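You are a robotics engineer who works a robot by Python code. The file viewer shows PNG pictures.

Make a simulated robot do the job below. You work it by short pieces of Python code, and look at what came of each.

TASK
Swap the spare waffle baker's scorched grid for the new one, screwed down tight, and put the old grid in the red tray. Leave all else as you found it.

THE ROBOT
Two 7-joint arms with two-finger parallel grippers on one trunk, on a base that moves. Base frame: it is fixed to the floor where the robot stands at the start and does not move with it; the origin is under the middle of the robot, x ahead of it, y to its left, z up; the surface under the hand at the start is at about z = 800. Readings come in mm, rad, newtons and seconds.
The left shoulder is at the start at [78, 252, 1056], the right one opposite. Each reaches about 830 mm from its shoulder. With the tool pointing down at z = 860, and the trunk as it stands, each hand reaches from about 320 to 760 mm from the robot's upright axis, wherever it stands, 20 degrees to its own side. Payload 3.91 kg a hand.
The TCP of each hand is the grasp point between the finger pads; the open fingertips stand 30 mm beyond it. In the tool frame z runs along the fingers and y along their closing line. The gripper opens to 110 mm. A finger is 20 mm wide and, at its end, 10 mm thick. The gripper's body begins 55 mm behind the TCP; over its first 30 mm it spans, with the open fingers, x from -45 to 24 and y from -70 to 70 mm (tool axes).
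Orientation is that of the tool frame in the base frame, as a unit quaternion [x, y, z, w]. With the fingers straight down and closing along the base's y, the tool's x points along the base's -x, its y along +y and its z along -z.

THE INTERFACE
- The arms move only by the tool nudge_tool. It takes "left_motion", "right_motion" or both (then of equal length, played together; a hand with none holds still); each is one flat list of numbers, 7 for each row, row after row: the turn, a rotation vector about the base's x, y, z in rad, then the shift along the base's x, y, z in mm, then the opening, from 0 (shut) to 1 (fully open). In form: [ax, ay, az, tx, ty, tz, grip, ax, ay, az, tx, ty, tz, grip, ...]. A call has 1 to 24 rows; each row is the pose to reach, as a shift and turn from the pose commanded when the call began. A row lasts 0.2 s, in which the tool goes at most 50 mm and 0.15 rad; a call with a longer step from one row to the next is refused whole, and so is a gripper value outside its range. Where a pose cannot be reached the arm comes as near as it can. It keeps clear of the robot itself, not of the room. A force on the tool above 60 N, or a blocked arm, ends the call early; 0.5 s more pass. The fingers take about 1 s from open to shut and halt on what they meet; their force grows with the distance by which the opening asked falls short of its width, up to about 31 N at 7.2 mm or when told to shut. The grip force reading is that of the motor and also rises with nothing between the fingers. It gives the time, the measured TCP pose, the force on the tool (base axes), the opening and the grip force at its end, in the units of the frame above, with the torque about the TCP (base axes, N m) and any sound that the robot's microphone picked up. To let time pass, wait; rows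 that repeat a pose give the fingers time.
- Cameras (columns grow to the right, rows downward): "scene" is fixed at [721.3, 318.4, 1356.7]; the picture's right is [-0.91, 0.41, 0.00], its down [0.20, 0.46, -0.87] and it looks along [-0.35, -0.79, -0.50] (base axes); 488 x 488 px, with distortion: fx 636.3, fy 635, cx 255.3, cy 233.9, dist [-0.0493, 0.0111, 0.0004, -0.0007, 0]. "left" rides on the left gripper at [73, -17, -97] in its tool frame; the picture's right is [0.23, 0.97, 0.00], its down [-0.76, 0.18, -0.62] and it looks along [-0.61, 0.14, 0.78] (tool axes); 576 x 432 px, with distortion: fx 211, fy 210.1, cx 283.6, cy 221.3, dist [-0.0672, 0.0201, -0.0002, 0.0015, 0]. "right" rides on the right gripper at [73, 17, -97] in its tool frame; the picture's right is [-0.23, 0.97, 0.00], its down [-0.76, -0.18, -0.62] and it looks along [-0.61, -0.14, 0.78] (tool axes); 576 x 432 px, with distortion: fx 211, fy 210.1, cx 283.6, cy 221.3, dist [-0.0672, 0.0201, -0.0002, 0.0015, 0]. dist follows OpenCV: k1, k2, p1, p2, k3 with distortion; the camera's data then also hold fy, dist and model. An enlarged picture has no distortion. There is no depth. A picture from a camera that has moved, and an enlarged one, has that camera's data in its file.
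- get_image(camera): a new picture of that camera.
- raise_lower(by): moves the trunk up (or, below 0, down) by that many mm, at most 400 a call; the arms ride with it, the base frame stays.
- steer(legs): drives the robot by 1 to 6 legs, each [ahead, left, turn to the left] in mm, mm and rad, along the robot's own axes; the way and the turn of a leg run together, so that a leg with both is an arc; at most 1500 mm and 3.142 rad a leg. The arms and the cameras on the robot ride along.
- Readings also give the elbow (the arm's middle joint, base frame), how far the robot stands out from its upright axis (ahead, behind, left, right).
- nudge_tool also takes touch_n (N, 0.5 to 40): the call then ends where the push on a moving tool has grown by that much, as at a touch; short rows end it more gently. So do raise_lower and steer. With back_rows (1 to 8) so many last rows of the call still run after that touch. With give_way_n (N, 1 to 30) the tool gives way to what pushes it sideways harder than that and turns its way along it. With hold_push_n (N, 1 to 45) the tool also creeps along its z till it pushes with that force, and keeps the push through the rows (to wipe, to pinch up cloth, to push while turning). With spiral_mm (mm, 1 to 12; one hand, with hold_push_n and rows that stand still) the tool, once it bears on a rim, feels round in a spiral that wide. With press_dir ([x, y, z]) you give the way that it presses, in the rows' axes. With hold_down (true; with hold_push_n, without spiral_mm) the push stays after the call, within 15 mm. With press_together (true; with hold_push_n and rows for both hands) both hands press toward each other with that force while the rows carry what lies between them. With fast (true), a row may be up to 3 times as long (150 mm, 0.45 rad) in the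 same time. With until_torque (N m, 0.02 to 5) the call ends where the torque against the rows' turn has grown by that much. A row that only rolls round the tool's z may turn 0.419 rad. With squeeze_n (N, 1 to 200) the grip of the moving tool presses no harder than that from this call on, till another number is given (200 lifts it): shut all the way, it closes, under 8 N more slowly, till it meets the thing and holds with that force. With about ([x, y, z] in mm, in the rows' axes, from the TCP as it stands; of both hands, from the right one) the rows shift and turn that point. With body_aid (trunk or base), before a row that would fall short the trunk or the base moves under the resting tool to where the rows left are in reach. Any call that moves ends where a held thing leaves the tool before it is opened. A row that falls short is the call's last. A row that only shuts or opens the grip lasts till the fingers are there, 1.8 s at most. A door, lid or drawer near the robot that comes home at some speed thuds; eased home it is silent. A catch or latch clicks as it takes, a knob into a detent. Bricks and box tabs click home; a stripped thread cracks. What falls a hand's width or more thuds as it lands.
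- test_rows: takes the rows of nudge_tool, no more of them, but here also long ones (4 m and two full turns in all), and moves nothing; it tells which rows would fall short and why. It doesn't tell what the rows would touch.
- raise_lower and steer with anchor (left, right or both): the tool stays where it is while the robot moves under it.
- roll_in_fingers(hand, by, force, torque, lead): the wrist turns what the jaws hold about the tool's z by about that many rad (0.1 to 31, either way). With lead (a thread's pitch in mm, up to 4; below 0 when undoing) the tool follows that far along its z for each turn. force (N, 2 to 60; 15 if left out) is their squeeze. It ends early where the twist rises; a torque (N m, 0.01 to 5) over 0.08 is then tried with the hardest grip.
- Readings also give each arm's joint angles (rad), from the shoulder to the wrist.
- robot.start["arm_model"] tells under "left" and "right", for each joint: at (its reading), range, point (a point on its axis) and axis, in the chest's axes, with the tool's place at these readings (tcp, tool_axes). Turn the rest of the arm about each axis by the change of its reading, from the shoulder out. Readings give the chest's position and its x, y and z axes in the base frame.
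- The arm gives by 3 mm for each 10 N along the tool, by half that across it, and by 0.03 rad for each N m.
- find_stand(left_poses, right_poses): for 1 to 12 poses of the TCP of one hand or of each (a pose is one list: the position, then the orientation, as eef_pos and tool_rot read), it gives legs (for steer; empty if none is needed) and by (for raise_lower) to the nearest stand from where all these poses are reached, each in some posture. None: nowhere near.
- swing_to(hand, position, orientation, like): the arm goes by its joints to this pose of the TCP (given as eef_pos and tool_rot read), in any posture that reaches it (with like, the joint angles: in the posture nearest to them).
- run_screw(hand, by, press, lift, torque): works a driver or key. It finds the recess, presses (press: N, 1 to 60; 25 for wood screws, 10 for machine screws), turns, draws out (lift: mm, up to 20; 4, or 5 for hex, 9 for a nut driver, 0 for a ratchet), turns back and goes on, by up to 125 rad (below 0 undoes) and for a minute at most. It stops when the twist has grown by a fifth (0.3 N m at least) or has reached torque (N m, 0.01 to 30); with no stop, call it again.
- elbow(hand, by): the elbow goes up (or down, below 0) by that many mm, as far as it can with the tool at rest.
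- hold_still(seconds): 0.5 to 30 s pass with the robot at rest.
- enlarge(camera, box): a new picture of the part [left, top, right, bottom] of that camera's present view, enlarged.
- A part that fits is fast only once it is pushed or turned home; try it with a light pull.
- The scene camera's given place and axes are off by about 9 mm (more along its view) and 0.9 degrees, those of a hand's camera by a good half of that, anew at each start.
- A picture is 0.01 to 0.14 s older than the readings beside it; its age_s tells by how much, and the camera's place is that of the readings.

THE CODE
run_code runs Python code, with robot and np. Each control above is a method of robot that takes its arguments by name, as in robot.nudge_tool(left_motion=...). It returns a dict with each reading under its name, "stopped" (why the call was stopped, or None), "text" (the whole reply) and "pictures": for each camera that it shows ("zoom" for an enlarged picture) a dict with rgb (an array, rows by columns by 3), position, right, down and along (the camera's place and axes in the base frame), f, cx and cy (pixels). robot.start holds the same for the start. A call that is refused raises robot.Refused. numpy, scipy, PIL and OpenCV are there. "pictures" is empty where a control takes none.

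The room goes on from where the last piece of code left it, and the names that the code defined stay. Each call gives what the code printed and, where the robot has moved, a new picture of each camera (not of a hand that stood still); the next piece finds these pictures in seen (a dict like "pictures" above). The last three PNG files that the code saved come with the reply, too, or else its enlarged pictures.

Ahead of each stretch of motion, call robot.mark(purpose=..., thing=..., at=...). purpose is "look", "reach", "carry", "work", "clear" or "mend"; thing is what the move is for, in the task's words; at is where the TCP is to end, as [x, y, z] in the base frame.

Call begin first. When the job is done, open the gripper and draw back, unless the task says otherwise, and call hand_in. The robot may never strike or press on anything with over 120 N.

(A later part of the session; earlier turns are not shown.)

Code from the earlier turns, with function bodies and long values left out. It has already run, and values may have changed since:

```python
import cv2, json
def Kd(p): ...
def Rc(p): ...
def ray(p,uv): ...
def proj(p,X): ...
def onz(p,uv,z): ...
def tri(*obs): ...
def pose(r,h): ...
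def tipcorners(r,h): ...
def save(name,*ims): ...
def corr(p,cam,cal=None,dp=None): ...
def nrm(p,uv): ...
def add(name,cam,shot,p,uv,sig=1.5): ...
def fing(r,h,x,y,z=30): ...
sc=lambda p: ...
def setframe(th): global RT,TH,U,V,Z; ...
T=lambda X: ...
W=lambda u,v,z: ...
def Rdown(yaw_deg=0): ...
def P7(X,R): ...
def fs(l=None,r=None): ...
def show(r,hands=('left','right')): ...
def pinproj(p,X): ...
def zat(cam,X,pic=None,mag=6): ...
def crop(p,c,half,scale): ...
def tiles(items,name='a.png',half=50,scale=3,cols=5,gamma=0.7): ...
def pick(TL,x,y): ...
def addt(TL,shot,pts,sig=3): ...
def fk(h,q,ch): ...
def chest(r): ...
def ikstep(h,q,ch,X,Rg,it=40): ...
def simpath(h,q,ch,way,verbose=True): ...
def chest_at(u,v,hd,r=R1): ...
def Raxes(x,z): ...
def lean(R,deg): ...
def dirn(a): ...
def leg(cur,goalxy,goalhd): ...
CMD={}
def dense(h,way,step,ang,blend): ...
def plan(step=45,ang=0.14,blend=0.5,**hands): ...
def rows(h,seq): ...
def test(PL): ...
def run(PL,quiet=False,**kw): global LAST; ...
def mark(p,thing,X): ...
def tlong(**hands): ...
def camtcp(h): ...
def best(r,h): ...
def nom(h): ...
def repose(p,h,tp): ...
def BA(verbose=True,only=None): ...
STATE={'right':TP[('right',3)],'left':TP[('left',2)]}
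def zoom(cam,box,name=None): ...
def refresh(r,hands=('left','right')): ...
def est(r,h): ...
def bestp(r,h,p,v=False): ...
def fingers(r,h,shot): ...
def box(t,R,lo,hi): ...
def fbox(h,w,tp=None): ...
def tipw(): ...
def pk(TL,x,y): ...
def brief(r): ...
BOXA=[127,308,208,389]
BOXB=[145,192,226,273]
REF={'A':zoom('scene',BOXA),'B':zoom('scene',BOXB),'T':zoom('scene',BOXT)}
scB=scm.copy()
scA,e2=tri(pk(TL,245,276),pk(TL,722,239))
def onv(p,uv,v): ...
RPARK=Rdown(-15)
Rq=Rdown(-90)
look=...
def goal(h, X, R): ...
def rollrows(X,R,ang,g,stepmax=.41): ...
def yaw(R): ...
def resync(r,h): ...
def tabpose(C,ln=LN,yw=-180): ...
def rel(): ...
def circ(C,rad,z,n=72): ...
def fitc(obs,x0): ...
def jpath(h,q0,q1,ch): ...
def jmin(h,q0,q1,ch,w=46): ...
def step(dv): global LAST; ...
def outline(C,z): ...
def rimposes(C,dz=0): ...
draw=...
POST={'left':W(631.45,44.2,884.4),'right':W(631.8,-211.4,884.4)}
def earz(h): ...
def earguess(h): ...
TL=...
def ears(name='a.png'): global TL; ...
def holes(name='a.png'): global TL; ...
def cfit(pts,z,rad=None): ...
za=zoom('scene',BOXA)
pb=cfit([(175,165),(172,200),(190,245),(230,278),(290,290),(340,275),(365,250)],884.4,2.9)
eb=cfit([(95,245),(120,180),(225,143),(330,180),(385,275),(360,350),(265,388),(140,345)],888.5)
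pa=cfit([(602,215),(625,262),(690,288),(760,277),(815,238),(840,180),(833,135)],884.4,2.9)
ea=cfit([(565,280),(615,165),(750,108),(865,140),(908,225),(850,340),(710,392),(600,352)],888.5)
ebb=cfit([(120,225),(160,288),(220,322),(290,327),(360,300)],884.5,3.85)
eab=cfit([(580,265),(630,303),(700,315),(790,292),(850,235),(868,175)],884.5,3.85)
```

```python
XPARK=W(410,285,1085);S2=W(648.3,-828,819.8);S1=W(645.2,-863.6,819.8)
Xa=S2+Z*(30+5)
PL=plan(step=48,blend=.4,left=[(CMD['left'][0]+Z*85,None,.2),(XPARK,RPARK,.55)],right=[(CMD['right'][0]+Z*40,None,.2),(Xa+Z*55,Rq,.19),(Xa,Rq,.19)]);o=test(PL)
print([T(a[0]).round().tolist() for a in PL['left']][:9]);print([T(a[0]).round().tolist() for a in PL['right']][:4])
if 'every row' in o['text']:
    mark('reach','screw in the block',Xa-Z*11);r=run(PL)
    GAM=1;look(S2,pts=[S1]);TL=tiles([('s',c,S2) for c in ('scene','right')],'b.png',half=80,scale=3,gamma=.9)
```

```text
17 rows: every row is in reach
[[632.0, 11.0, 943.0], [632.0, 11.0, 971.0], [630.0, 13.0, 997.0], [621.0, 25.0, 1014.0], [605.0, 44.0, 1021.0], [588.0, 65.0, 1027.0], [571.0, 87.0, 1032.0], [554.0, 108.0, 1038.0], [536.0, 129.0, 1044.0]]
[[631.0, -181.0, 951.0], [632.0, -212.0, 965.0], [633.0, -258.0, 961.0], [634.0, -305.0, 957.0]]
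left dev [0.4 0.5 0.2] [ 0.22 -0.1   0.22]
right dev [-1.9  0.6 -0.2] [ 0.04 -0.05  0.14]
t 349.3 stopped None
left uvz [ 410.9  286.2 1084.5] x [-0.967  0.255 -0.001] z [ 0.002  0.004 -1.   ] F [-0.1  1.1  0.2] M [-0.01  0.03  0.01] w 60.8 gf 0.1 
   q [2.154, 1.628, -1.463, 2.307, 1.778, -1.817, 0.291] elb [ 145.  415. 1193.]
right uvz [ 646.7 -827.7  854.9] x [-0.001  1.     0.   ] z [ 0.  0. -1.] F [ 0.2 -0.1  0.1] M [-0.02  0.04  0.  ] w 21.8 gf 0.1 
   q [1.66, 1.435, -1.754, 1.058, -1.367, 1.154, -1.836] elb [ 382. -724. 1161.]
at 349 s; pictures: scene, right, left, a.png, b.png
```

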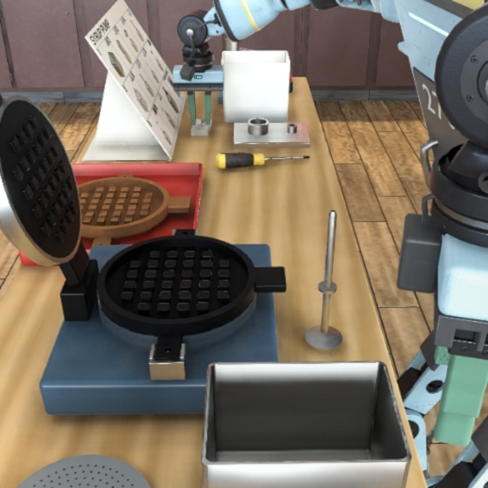

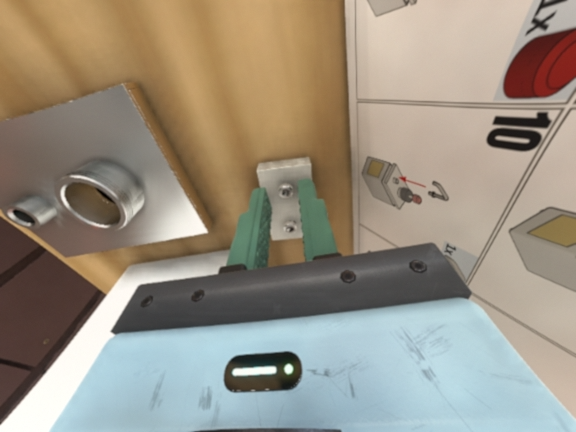

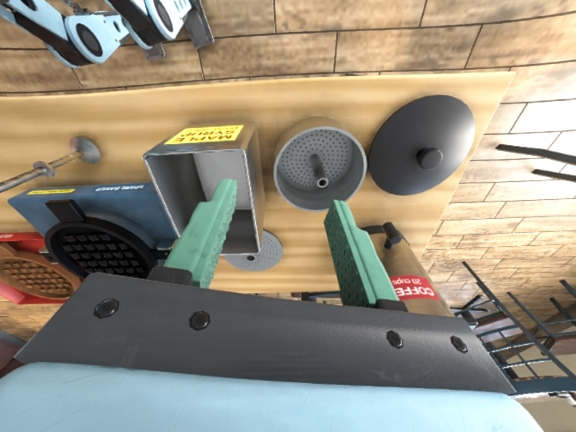

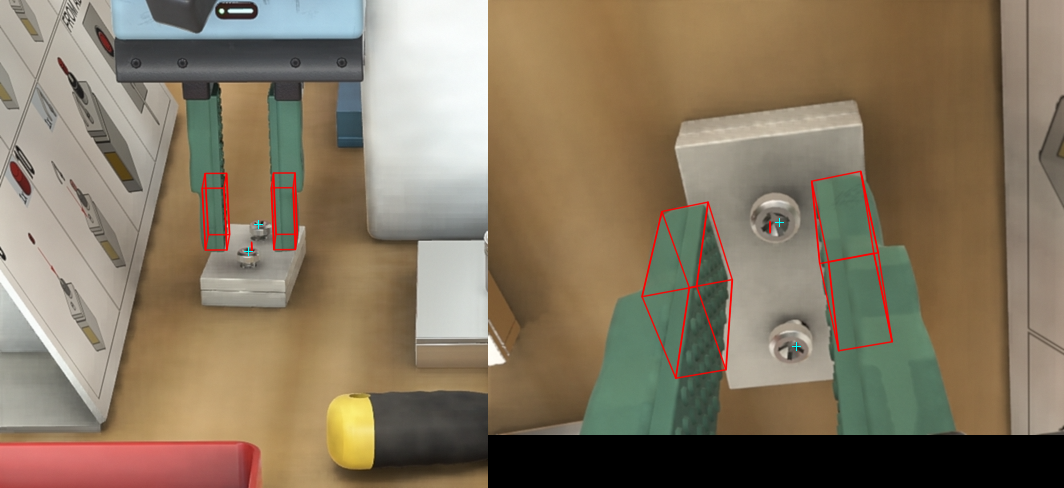

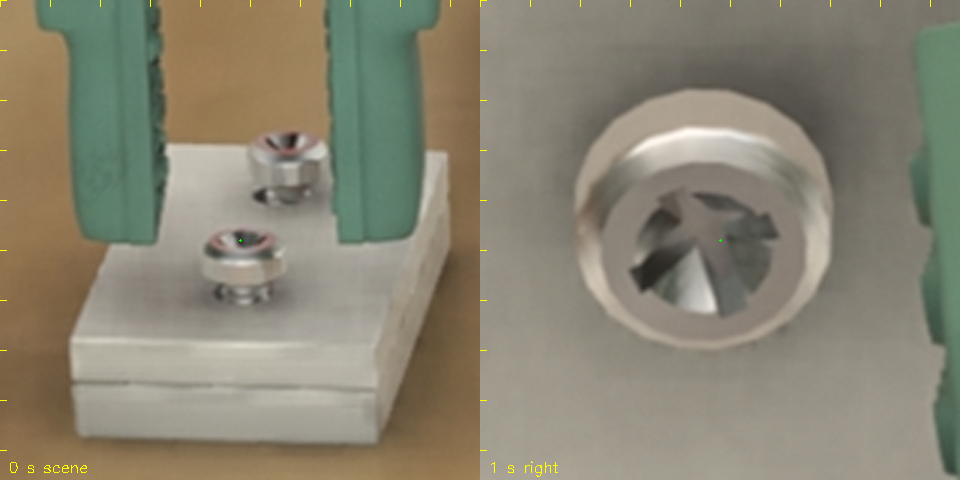

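```python
s2,e=tri(pk(TL,243,241),pk(TL,704,252));print(T(s2),e,T(STATE['right'][0]))
Xg=s2.copy();Xg[2]=844.3;Xc=goal('right',Xg,Rq)[0]-U*.3
r=run({'right':[((CMD['right'][0]+Xc)/2,Rq,.19),(Xc,Rq,.19),(Xc,Rq,0)]},squeeze_n=20)
TL=tiles([('s',c,S2) for c in ('scene','right')],'a.png',half=80,scale=2,gamma=.9)
assert 8<r['right_grip_width']<11
HA=POST['left']+Z*4.2;XA1=HA+Z*(30+7.5+4.5)+(CMD['right'][0]-STATE['right'][0])*.5
PL=plan(step=49,blend=.4,right=[(Xc+Z*60,None,0),(W(635,-330,965),Rq,0),(XA1+Z*38,Rq,0),(XA1,Rq,0)]);o=test(PL)
if 'every row' in o['text']:
    mark('carry','screw to the new grid',XA1-Z*9)
    r=run({'right':[(Xc+Z*4,Rq,0),(Xc+Z*12,Rq,0)]},quiet=True);assert r['right_grip_width']>8
    PL=plan(step=49,blend=.4,right=[(Xc+Z*60,None,0),(W(635,-330,965),Rq,0),(XA1+Z*38,Rq,0),(XA1,Rq,0)]);r=run(PL)
    TL=tiles([('s',c,HA+Z*8) for c in ('scene','right')],'b.png',half=110,scale=3,gamma=.6)
```

```text
[ 647.767 -828.316  819.783] [0.3, 0.3] [ 646.384 -827.366  854.587]
right dev [-0.5 -0.4 -0.1] [ 0.02 -0.08  0.17]
t 351.2 stopped None
right uvz [ 649.5 -829.8  843.7] x [-0.004  1.     0.   ] z [ 0.  0. -1.] F [-0.6  0.2 -0.4] M [ 0.04 -0.02 -0.03] w 9.8 gf 18.4 
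   q [1.634, 1.412, -1.758, 1.021, -1.342, 1.131, -1.857] elb [ 386. -720. 1155.]
22 rows: every row is in reach
right dev [-1.5 -0.8 -0.2] [ 0.02 -0.07  0.11]
right dev [ 0.3 -1.8 -0.4] [-0.07 -0.05  0.06]
t 356.6 stopped None
right uvz [632.2  42.7 930.4] x [-0.001  1.    -0.001] z [ 0.002 -0.001 -1.   ] F [-0.1 -0.4  0.5] M [ 0.02 -0.04  0.  ] w 9.8 gf 18.6 
   q [1.794, -0.258, -1.599, 0.981, -1.691, 1.503, -0.173] elb [ 549. -255. 1147.]
at 357 s; pictures: scene, right, a.png, b.png
```

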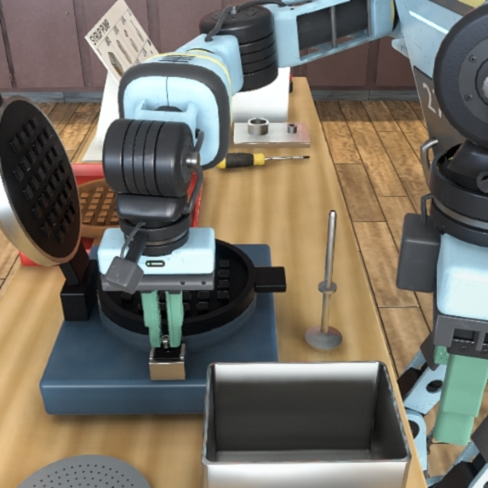

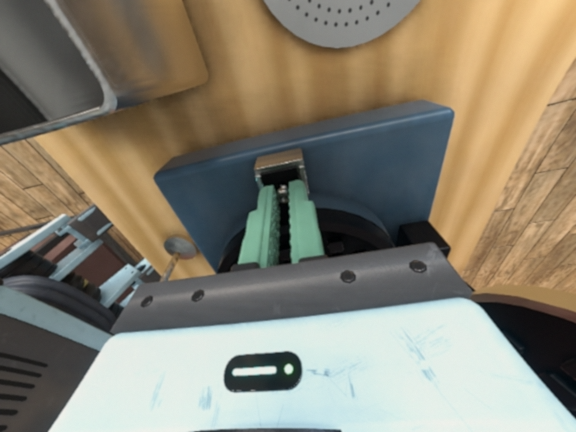

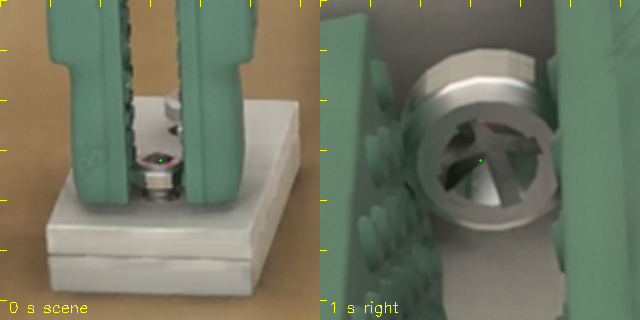

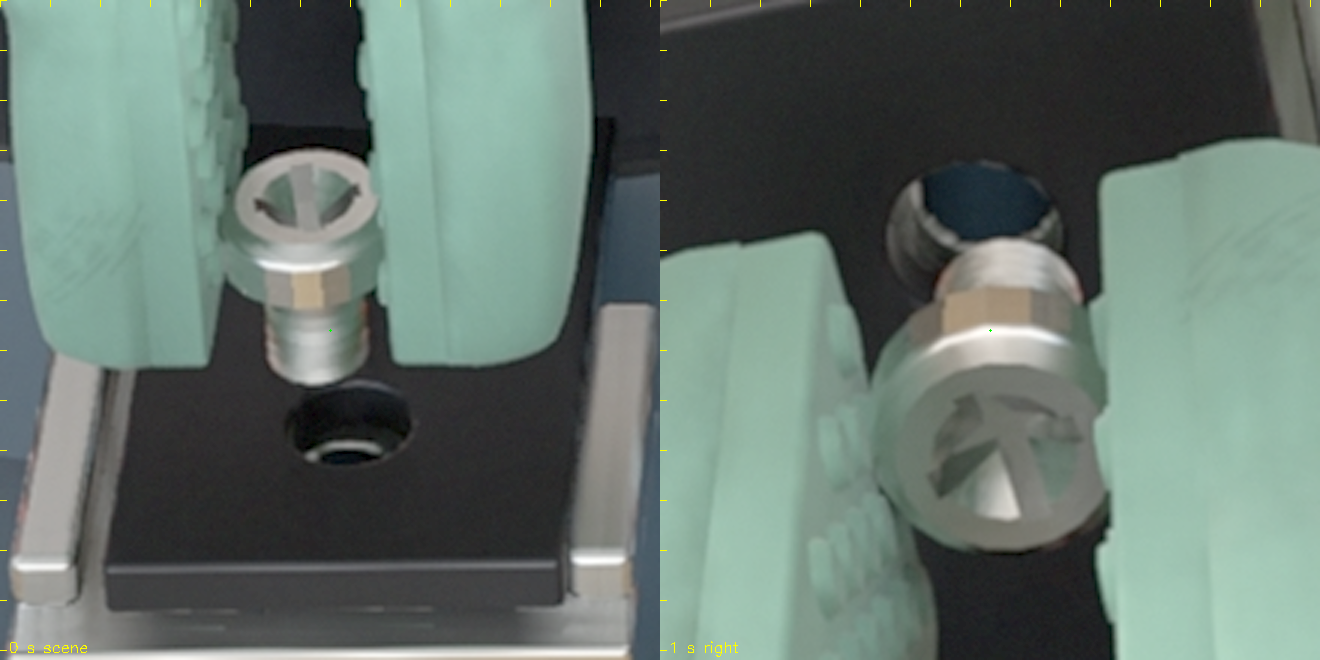

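```python
def smeas(hs,hr,es,er,ts,tr):
    hole,e1=tri(pk(TL,*hs),pk(TL,*hr));end,e2=tri(pk(TL,*es),pk(TL,*er));head,e3=tri(pk(TL,*ts),pk(TL,*tr))
    tR,RR=STATE['right'];print('hole',T(hole),'end',T(end),'head-end',T(head-end),e1,e2,e3,'\nhole-end',T(hole-end),'in tool',RR.T@(end-tR),RR.T@(head-tR))
    h2=onz(*pk(TL,*hr),888.6);n2=onz(*pk(TL,*er),tR[2]-37.5);print('by heights',T(h2-n2))
    return ((hole-end)+(h2-n2))/2
dl=smeas((349,423),(975,238),(318,353),(1010,301),(307,194),(1008,458))
```

```text
hole [630.853  44.983 889.786] end [632.36   44.681 895.172] head-end [-0.143  0.082 12.512] [0.1, 0.1] [0.0, 0.0] [0.1, 0.1] 
hole-end [-1.507  0.302 -5.385] in tool [ 2.156  0.281 35.099] [ 2.223  0.148 22.587]
by heights [-1.319  1.036 -4.173]
at 357 s; pictures: none, as the robot has not moved
```

```python
X1=CMD['right'][0]-U*1.0+V*.8-Z*3
r=run({'right':[(X1,Rq,0)]})
TL=tiles([('s',c,HA+Z*8) for c in ('scene','right')],'b.png',half=110,scale=3,gamma=.6)
```

```text
right dev [-0.4 -1.3 -0.4] [-0.04 -0.04  0.16]
t 357.3 stopped None
right uvz [630.   44.  926.7] x [-0.004  1.     0.   ] z [ 0.  0. -1.] F [ 0.2 -0.2 -0.7] M [0.01 0.   0.04] w 9.8 gf 18.8 
   q [1.789, -0.262, -1.602, 0.979, -1.695, 1.497, -0.171] elb [ 550. -253. 1143.]
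at 357 s; pictures: scene, right, b.png
```

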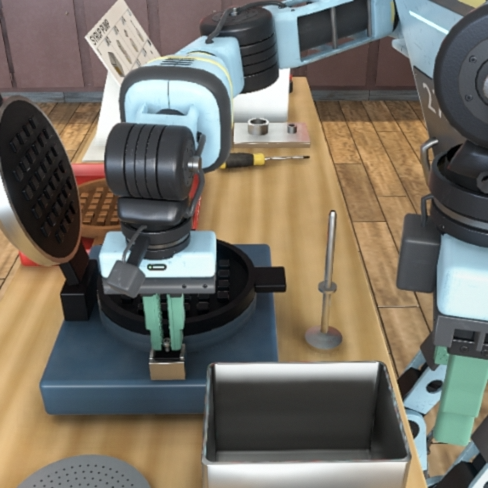

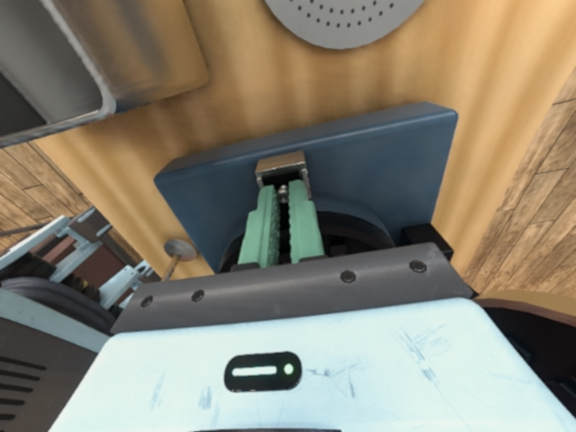

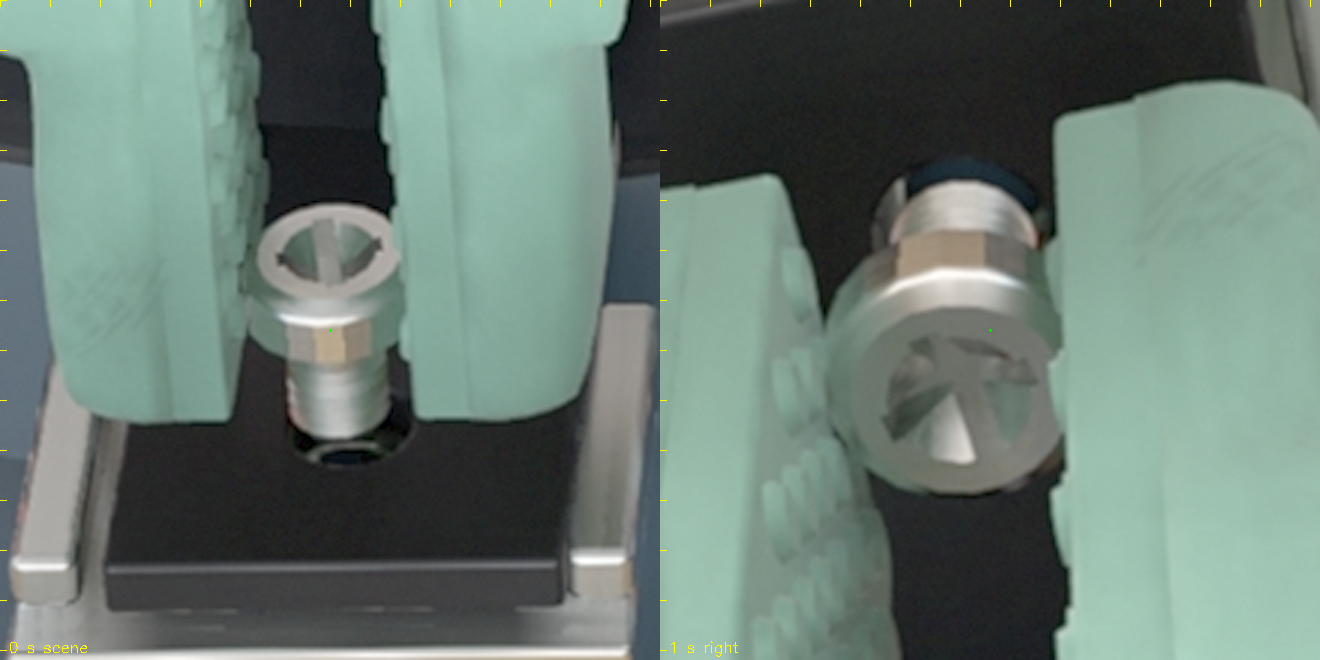

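```python
z0=STATE['right'][0][2]
r=run({'right':[(X1-Z*z,Rq,0) for z in (2,4,5.2,6.2,7.2)]},touch_n=3);print(T(STATE['right'][0]),STATE['right'][0][2]-z0)
TL=tiles([('s',c,HA+Z*8) for c in ('scene','right')],'b.png',half=110,scale=3,gamma=.6)
```

```text
right dev [-0.1 -0.6  1.3] [-0.36 -0.17  0.06]
!! ['t: 358.8', "right joints allow a turn about the tool's z of: [3.142, -2.793]", "stopped in row 5 (right hand): the force on the tool changed by as much as was asked; the commanded pose now lies on the row's line, as far along as the tool got"]
t 358.8 stopped stopped in row 5 (right hand): the force on the tool changed by as much as was asked; the commanded pose now lies on the row's line, as far along as the tool got
right uvz [629.9  44.8 921.9] x [-0.002  1.    -0.008] z [ 0.002 -0.008 -1.   ] F [ 0.4 -2.9  0.2] M [-0.04 -0.01  0.  ] w 9.8 gf 18.7 
   q [1.78, -0.269, -1.611, 0.963, -1.698, 1.492, -0.176] elb [ 550. -253. 1141.]
[630.639  44.588 921.736] -5.485823842366244
at 359 s; pictures: scene, right, b.png
```

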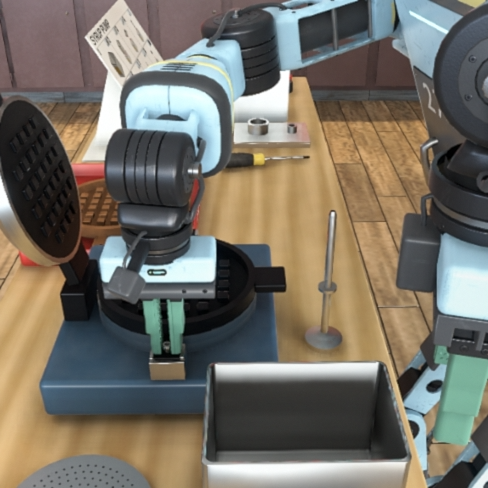

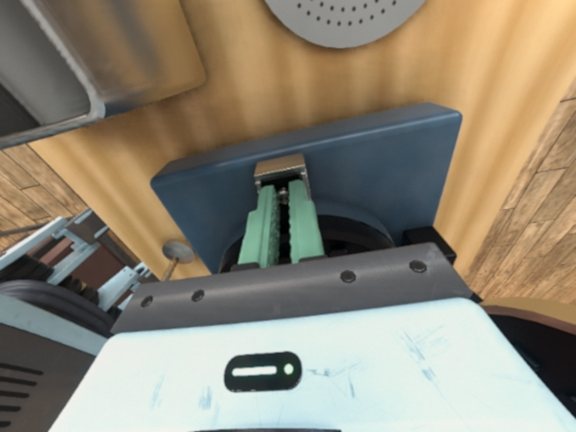

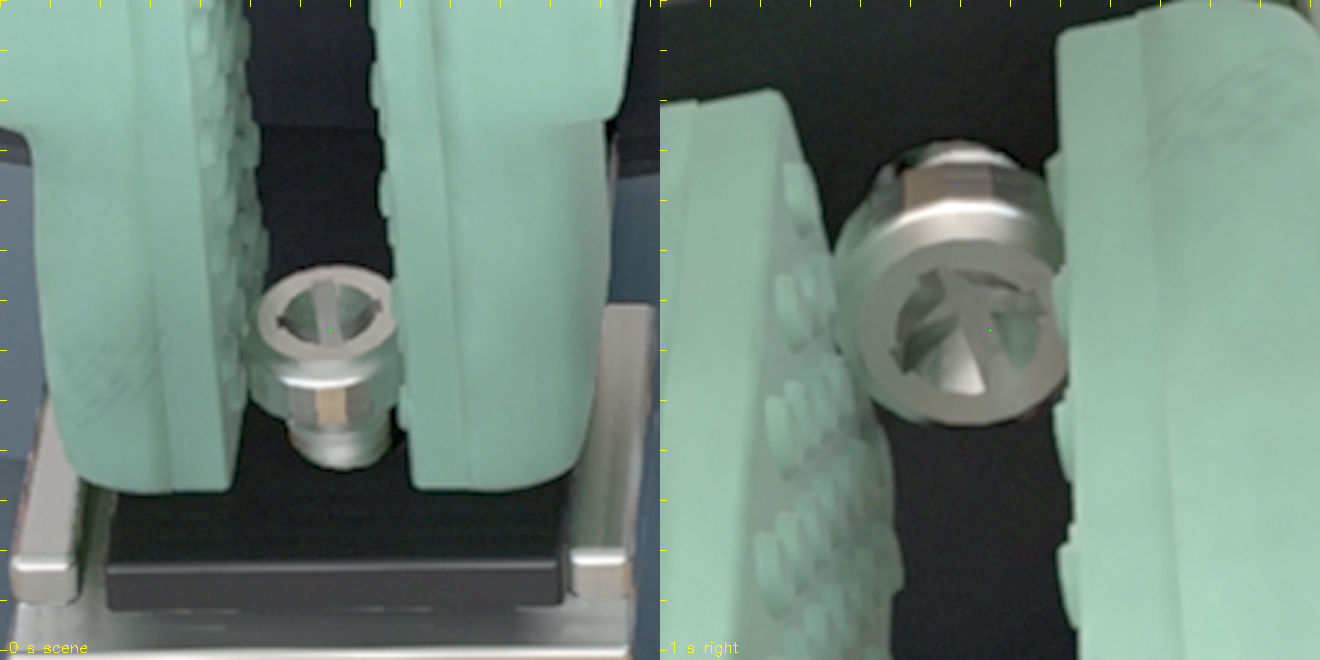

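```python
mark('work','screw of the new grid',HA+Z*30.7)
r=robot.roll_in_fingers(hand='right',by=31,force=15,lead=0.5);LAST=r;brief(r);show(r,('right',));resync(r,'right');print(T(STATE['right'][0]))
TL=tiles([('s',c,HA+Z*5) for c in ('scene','right')],'b.png',half=110,scale=3,gamma=.6)
```

```text
['t: 419.9', 'fingers rolled: 21.869', 'strokes: 12']
t 419.9 stopped None
right uvz [630.8  45.2 919.3] x [-0.11   0.994  0.006] z [ 0.001  0.006 -1.   ] F [-0.4 -0.2  0.4] M [-0.02 -0.01  0.  ] w 17.0 gf 0.1 
   q [1.81, -0.267, -1.67, 0.967, -1.634, 1.443, -0.283] elb [ 553. -249. 1149.]
[631.213  45.333 918.915]
at 420 s; pictures: scene, right, b.png
```

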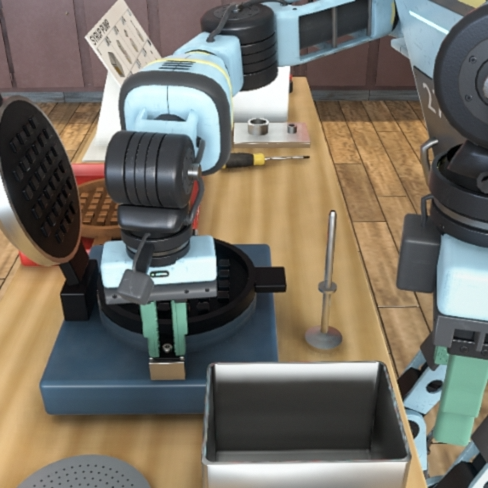

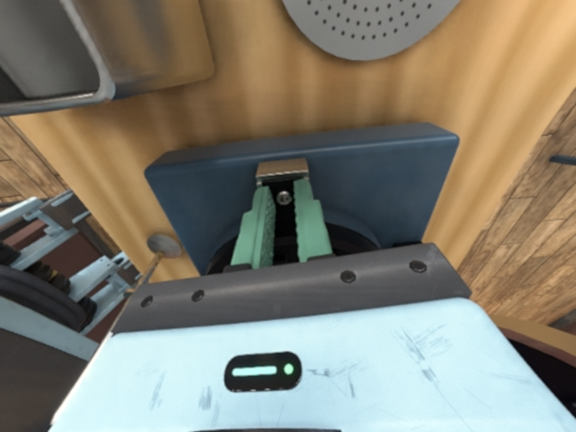

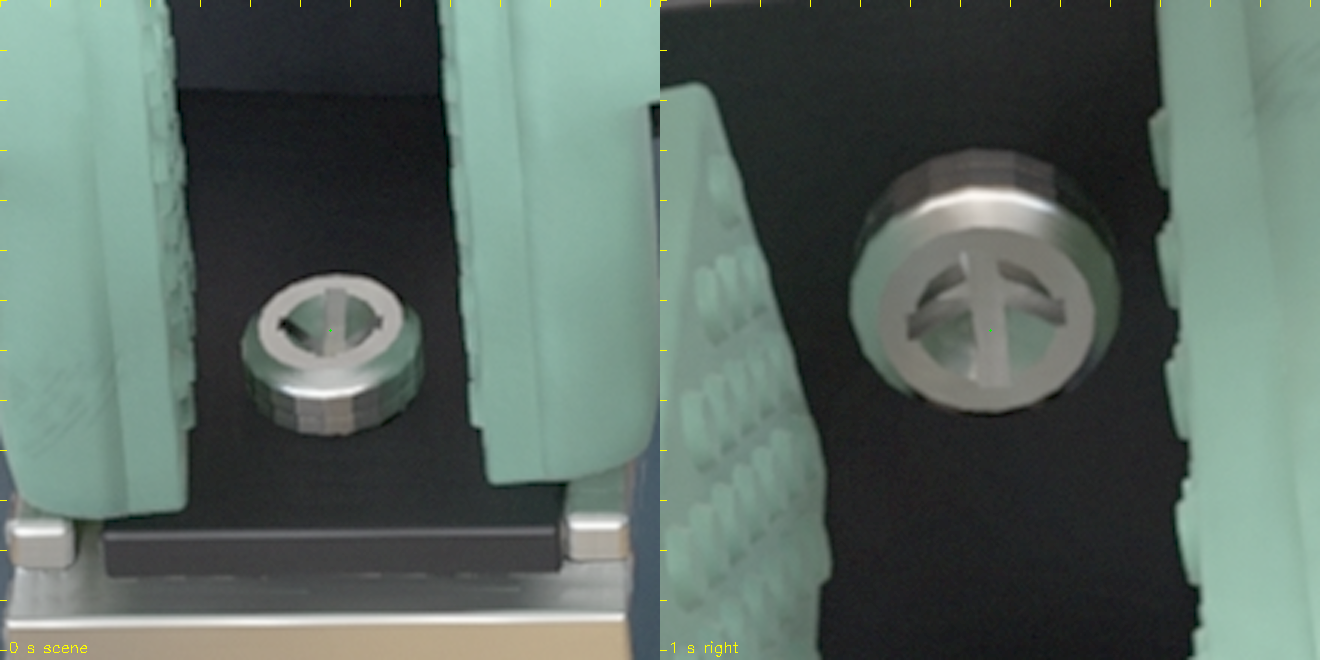

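```python
def cmp(key,box,X,name='a.png'):
    nb=zoom('scene',box);c=proj(sc(nb),X)[0];qa,qb=crop(REF[key],c,90,4),crop(nb,c,90,4)
    A,B=[(255*(q['rgb'][180:620]/255.)**.7).astype(np.uint8).copy() for q in (qa,qb)]
    for im in (A,B): cv2.line(im,(0,180),(719,180),(0,255,0),1)
    save(name,A,B)
r=robot.roll_in_fingers(hand='right',by=12,force=15,lead=0.05);LAST=r;brief(r);show(r,('right',));resync(r,'right');print(T(STATE['right'][0]))
cmp('A',BOXA,scA);TL=tiles([('s',c,HA+Z*5) for c in ('scene','right')],'b.png',half=110,scale=2,gamma=.6)
```

```text
['t: 451.9', 'fingers rolled: 9.582', 'strokes: 7', 'stopped: it turns too hard, or the strokes slip, at about 0.13 N m']
t 451.9 stopped it turns too hard, or the strokes slip, at about 0.13 N m
right uvz [632.6  43.  920.4] x [0.341 0.94  0.013] z [ 0.004  0.013 -1.   ] F [ 0.4 -0.1 -0.5] M [ 0.03  0.   -0.01] w 17.4 gf 0.0 
   q [1.808, -0.257, -1.667, 0.986, -1.639, 1.438, 0.185] elb [ 550. -254. 1151.]
[631.685  43.81  919.218]
at 452 s; pictures: scene, right, a.png, b.png
```

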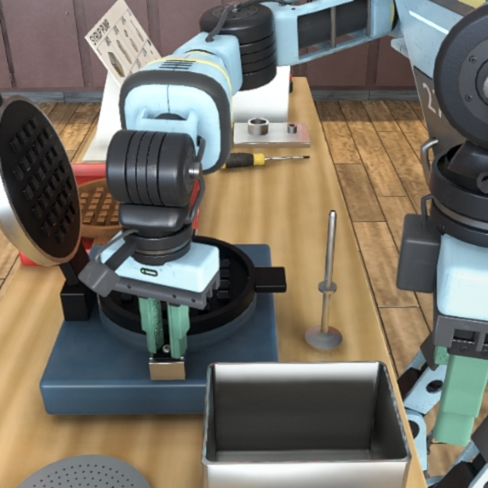

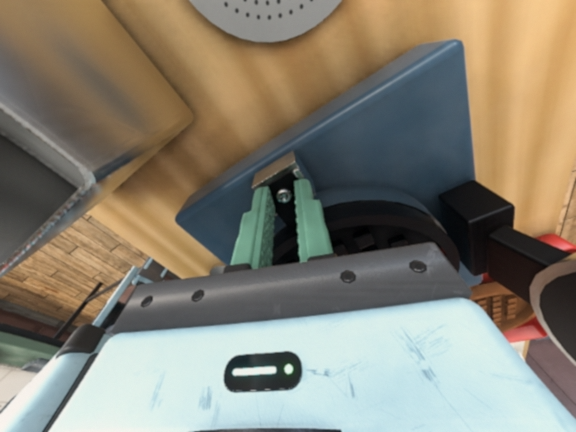

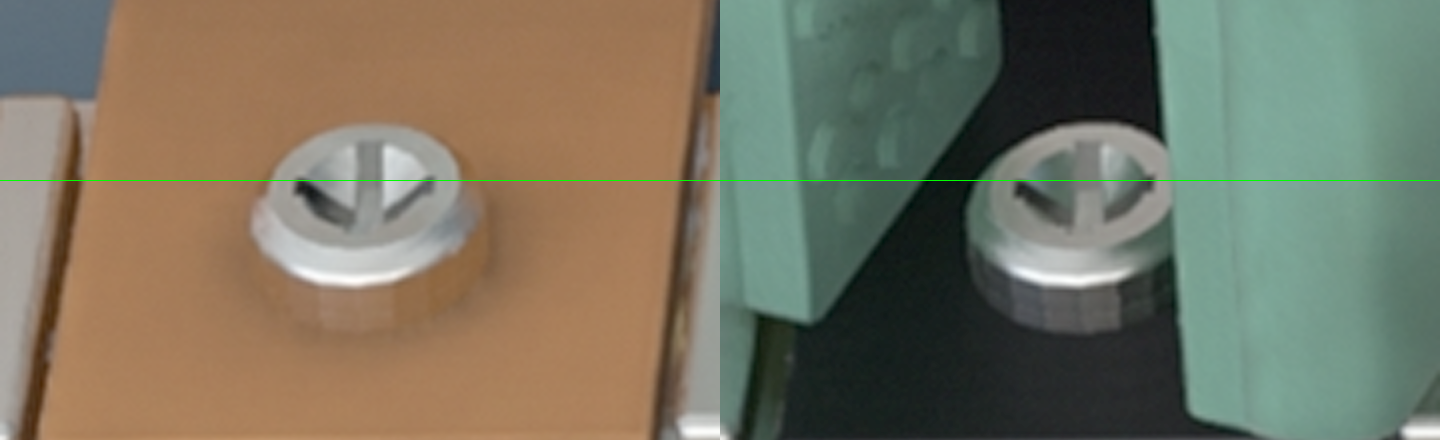

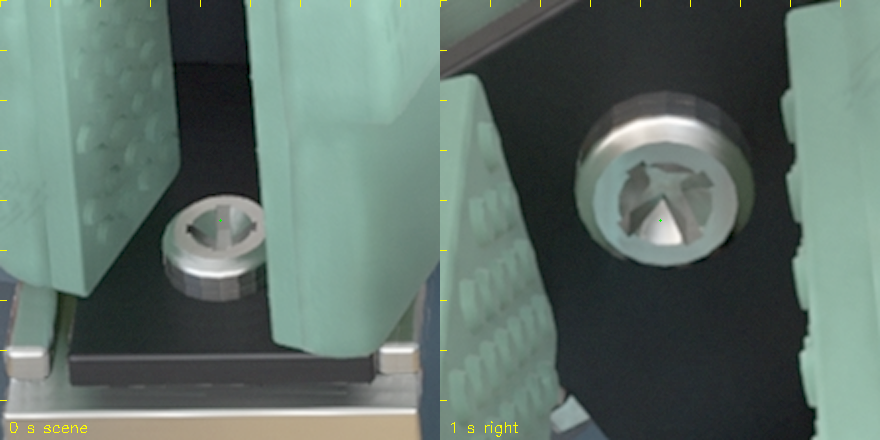

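```python
Xa=S1+Z*35;X0=CMD['right'][0]
PL=plan(step=49.5,blend=.4,right=[(X0+Z*48,None,.19),(W(635,-300,962),Rq,.19),(Xa+Z*45,Rq,.19),(Xa,Rq,.19)]);o=test(PL)
print([T(a[0]).round().tolist() for a in PL['right']][:4])
if 'every row' in o['text']:
    mark('reach','screw in the block',Xa-Z*11);r=run(PL)
    GAM=1;look(S1);TL=tiles([('s',c,S1) for c in ('scene','right')],'b.png',half=70,scale=4,gamma=.9)
    GAM=.55;save('c.png',draw(REF['B0'])[170:330],draw(zoom('scene',BOXB))[170:330])
```

```text
22 rows: every row is in reach
[[632.0, 42.0, 945.0], [632.0, 16.0, 966.0], [632.0, -32.0, 966.0], [633.0, -80.0, 965.0]]
right dev [-1.1 -1.7 -1.1] [ 0.09 -0.02  0.22]
t 456.8 stopped None
right uvz [ 644.2 -865.7  854.5] x [-0.002  1.     0.002] z [ 0.001  0.002 -1.   ] F [0.2 0.3 0.2] M [-0.01 -0.02 -0.03] w 20.2 gf 0.0 
   q [1.656, 1.372, -1.806, 0.834, -1.251, 1.162, -2.018] elb [ 398. -718. 1159.]
at 457 s; pictures: scene, right, a.png, b.png, c.png
```

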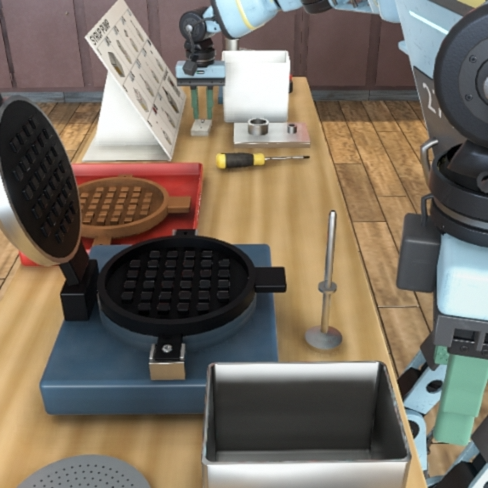

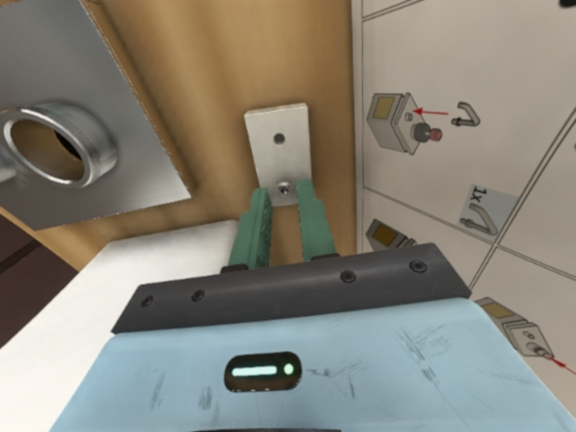

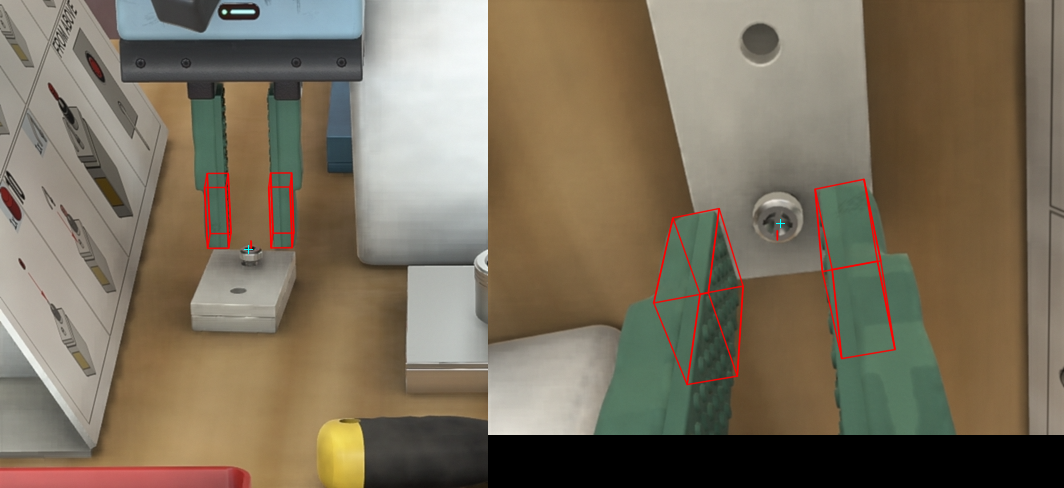

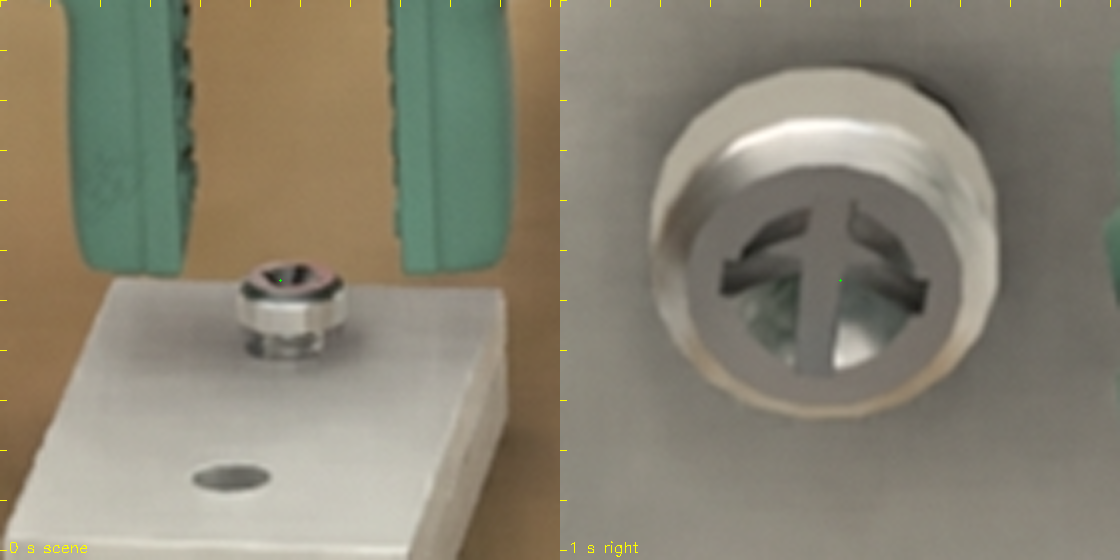

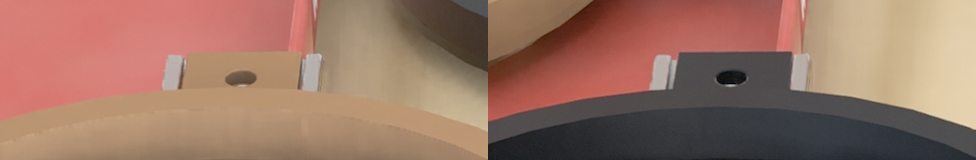

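```python
s1,e=tri(pk(TL,292,276),pk(TL,824,286));print(T(s1),e,T(STATE['right'][0]))
Xg=s1.copy();Xg[2]=844.5;Xc=goal('right',Xg,Rq)[0]-U*.3
r=run({'right':[((CMD['right'][0]+Xc)/2,Rq,.19),(Xc,Rq,.19),(Xc,Rq,0)]},squeeze_n=20)
assert 8<r['right_grip_width']<11
HB=POST['right']+Z*4.2;XB1=HB+Z*(30+7.5+4.0)+(CMD['right'][0]-STATE['right'][0])*.5-U*.4
mark('carry','screw to the new grid',XB1-Z*8)
sv=CMD['right'];CMD['right']=(Xc+Z*12,Rq)
PL=plan(step=49,blend=.4,right=[(Xc+Z*60,None,0),(XB1+Z*30,Rq,0),(XB1,Rq,0)]);CMD['right']=sv
PL['right']=[(Xc+Z*4,Rq,0),(Xc+Z*12,Rq,0)]+PL['right'];o=test(PL);print([T(a[0]).round().tolist() for a in PL['right']][-5:])
if 'every row' in o['text']:
    r=run(PL)
    TL=tiles([('s',c,HB+Z*8) for c in ('scene','right')],'b.png',half=110,scale=3,gamma=.55)
```

```text
[ 644.46  -863.493  820.251] [0.3, 0.3] [ 644.148 -865.325  853.712]
right dev [-1.  -0.8 -0.2] [0.02 0.02 0.14]
t 458.4 stopped None
right uvz [ 644.5 -862.6  844.4] x [-0.001  1.     0.   ] z [ 0.  0. -1.] F [-0.2 -0.6  0.6] M [ 0.04  0.04 -0.02] w 9.8 gf 18.1 
   q [1.634, 1.361, -1.808, 0.831, -1.237, 1.141, -2.016] elb [ 400. -715. 1152.]
19 rows: every row is in reach
[[634.0, -333.0, 950.0], [633.0, -287.0, 954.0], [633.0, -242.0, 957.0], [632.0, -215.0, 947.0], [632.0, -211.0, 930.0]]
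right dev [-0.3  0.6  0.6] [0.01 0.06 0.1 ]
t 462.6 stopped None
right uvz [ 631.  -210.9  931.2] x [-0.001  1.     0.   ] z [ 0.  0. -1.] F [ 0.4 -0.7 -0.4] M [-0.01  0.01  0.  ] w 9.8 gf 17.8 
   q [1.859, 0.539, -1.691, 1.869, -1.679, 1.438, -0.077] elb [ 583. -511. 1165.]
at 463 s; pictures: scene, right, b.png
```

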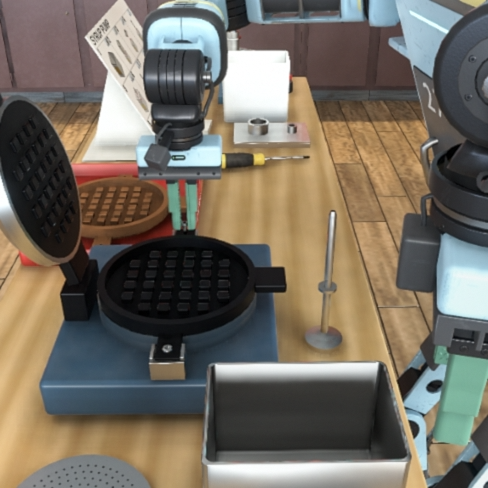

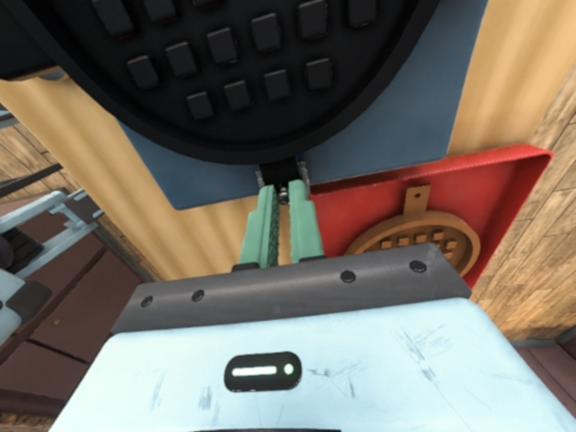

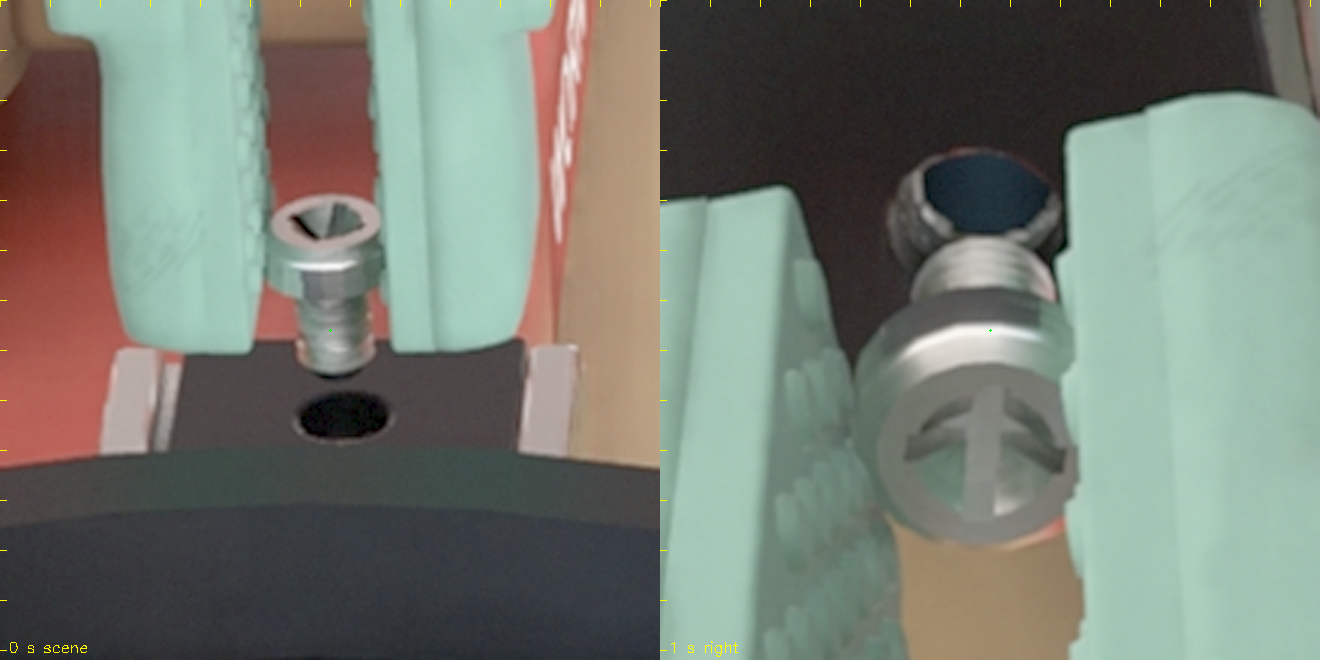

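```python
dl=smeas((343,417),(976,224),(336,353),(983,298),(326,222),(983,453))
dd=dl+U*.35+V*.15;dd[2]=0;print(T(dd))
assert np.linalg.norm(dd)<1.8
X1=CMD['right'][0]+dd*.8;z0=STATE['right'][0][2]
r=run({'right':[(X1-Z*z,Rq,0) for z in (2,4.5,7,8.5,9.5,10.5)]},touch_n=3);print(T(STATE['right'][0]),STATE['right'][0][2]-z0)
TL=tiles([('s',c,HB+Z*8) for c in ('scene','right')],'b.png',half=110,scale=3,gamma=.55)
```

```text
hole [ 631.302 -210.381  889.224] end [ 631.55  -210.766  894.963] head-end [ 0.06   0.025 12.109] [0.0, 0.0] [0.0, 0.0] [0.0, 0.0] 
hole-end [-0.248  0.385 -5.739] in tool [-0.337 -0.014 35.854] [-0.31   0.033 23.745]
by heights [-0.094  0.993 -4.717]
[0.179 0.839 0.   ]
right dev [0.1 0.  2.5] [0.05 0.04 0.08]
!! ['t: 464.2', "right joints allow a turn about the tool's z of: [3.142, -2.793]", "stopped in row 5 (right hand): the force on the tool changed by as much as was asked; the commanded pose now lies on the row's line, as far along as the tool got"]
t 464.2 stopped stopped in row 5 (right hand): the force on the tool changed by as much as was asked; the commanded pose now lies on the row's line, as far along as the tool got
right uvz [ 632.2 -210.9  922.4] x [-0.001  1.     0.   ] z [ 0.  0. -1.] F [ 0.4  0.9 -0.6] M [-0.01  0.03  0.04] w 9.8 gf 18.1 
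   q [1.843, 0.538, -1.698, 1.862, -1.696, 1.428, -0.079] elb [ 577. -511. 1159.]
[ 632.114 -210.338  922.139] -8.678683082502857
at 464 s; pictures: scene, right, b.png
```

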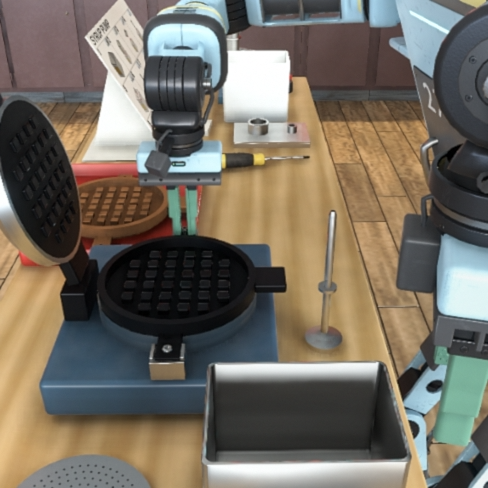

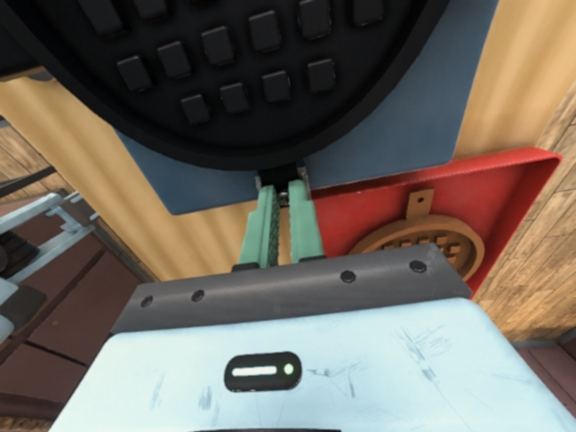

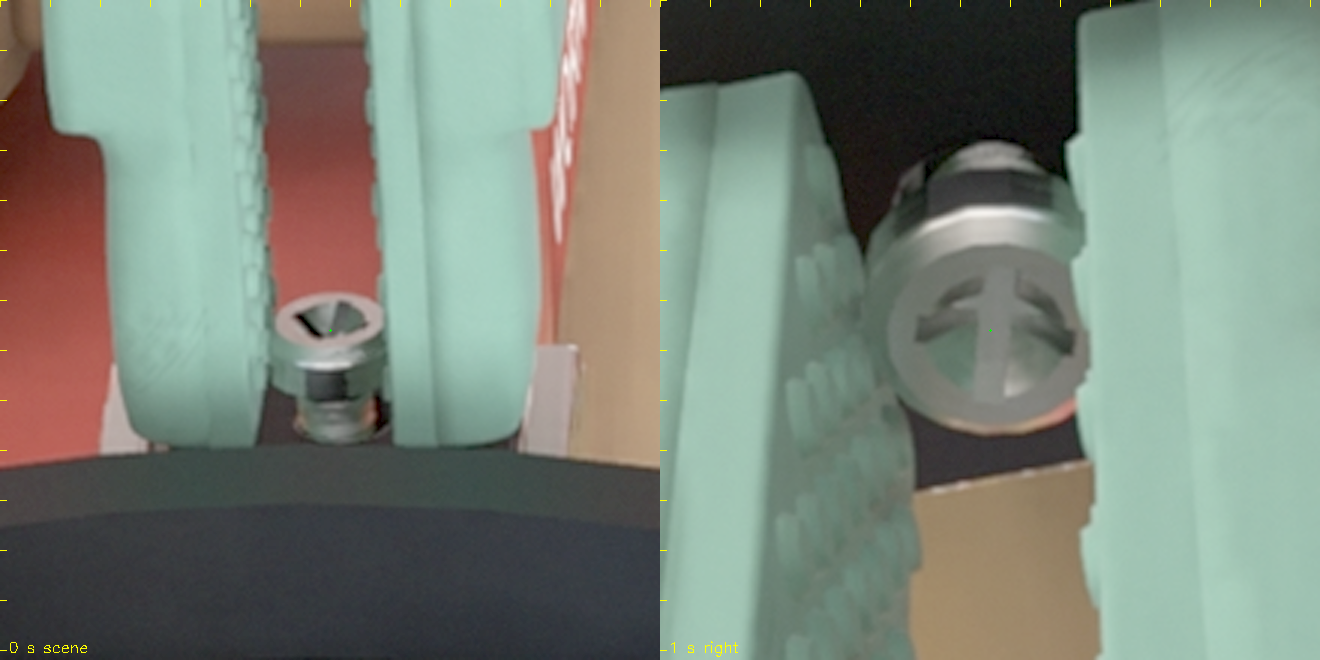

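```python
mark('work','screw of the new grid',HB+Z*30.7)
r=robot.roll_in_fingers(hand='right',by=31,force=15,lead=0.5);LAST=r;brief(r);show(r,('right',));resync(r,'right');print(T(STATE['right'][0]))
cmp('B',BOXB,scB);TL=tiles([('s',c,HB+Z*5) for c in ('scene','right')],'b.png',half=110,scale=2,gamma=.6)
```

```text
['t: 529.5', 'fingers rolled: 24.138', 'strokes: 13']
t 529.5 stopped None
right uvz [ 632.2 -211.1  918.8] x [-0.994  0.11   0.001] z [-0.002 -0.002 -1.   ] F [ 0.7 -0.5  0.4] M [-0.01 -0.03  0.01] w 17.0 gf 0.0 
   q [1.606, 0.534, -1.415, 1.861, -1.843, 1.639, -1.581] elb [ 567. -510. 1099.]
[ 631.869 -211.488  919.265]
at 530 s; pictures: scene, right, a.png, b.png
```

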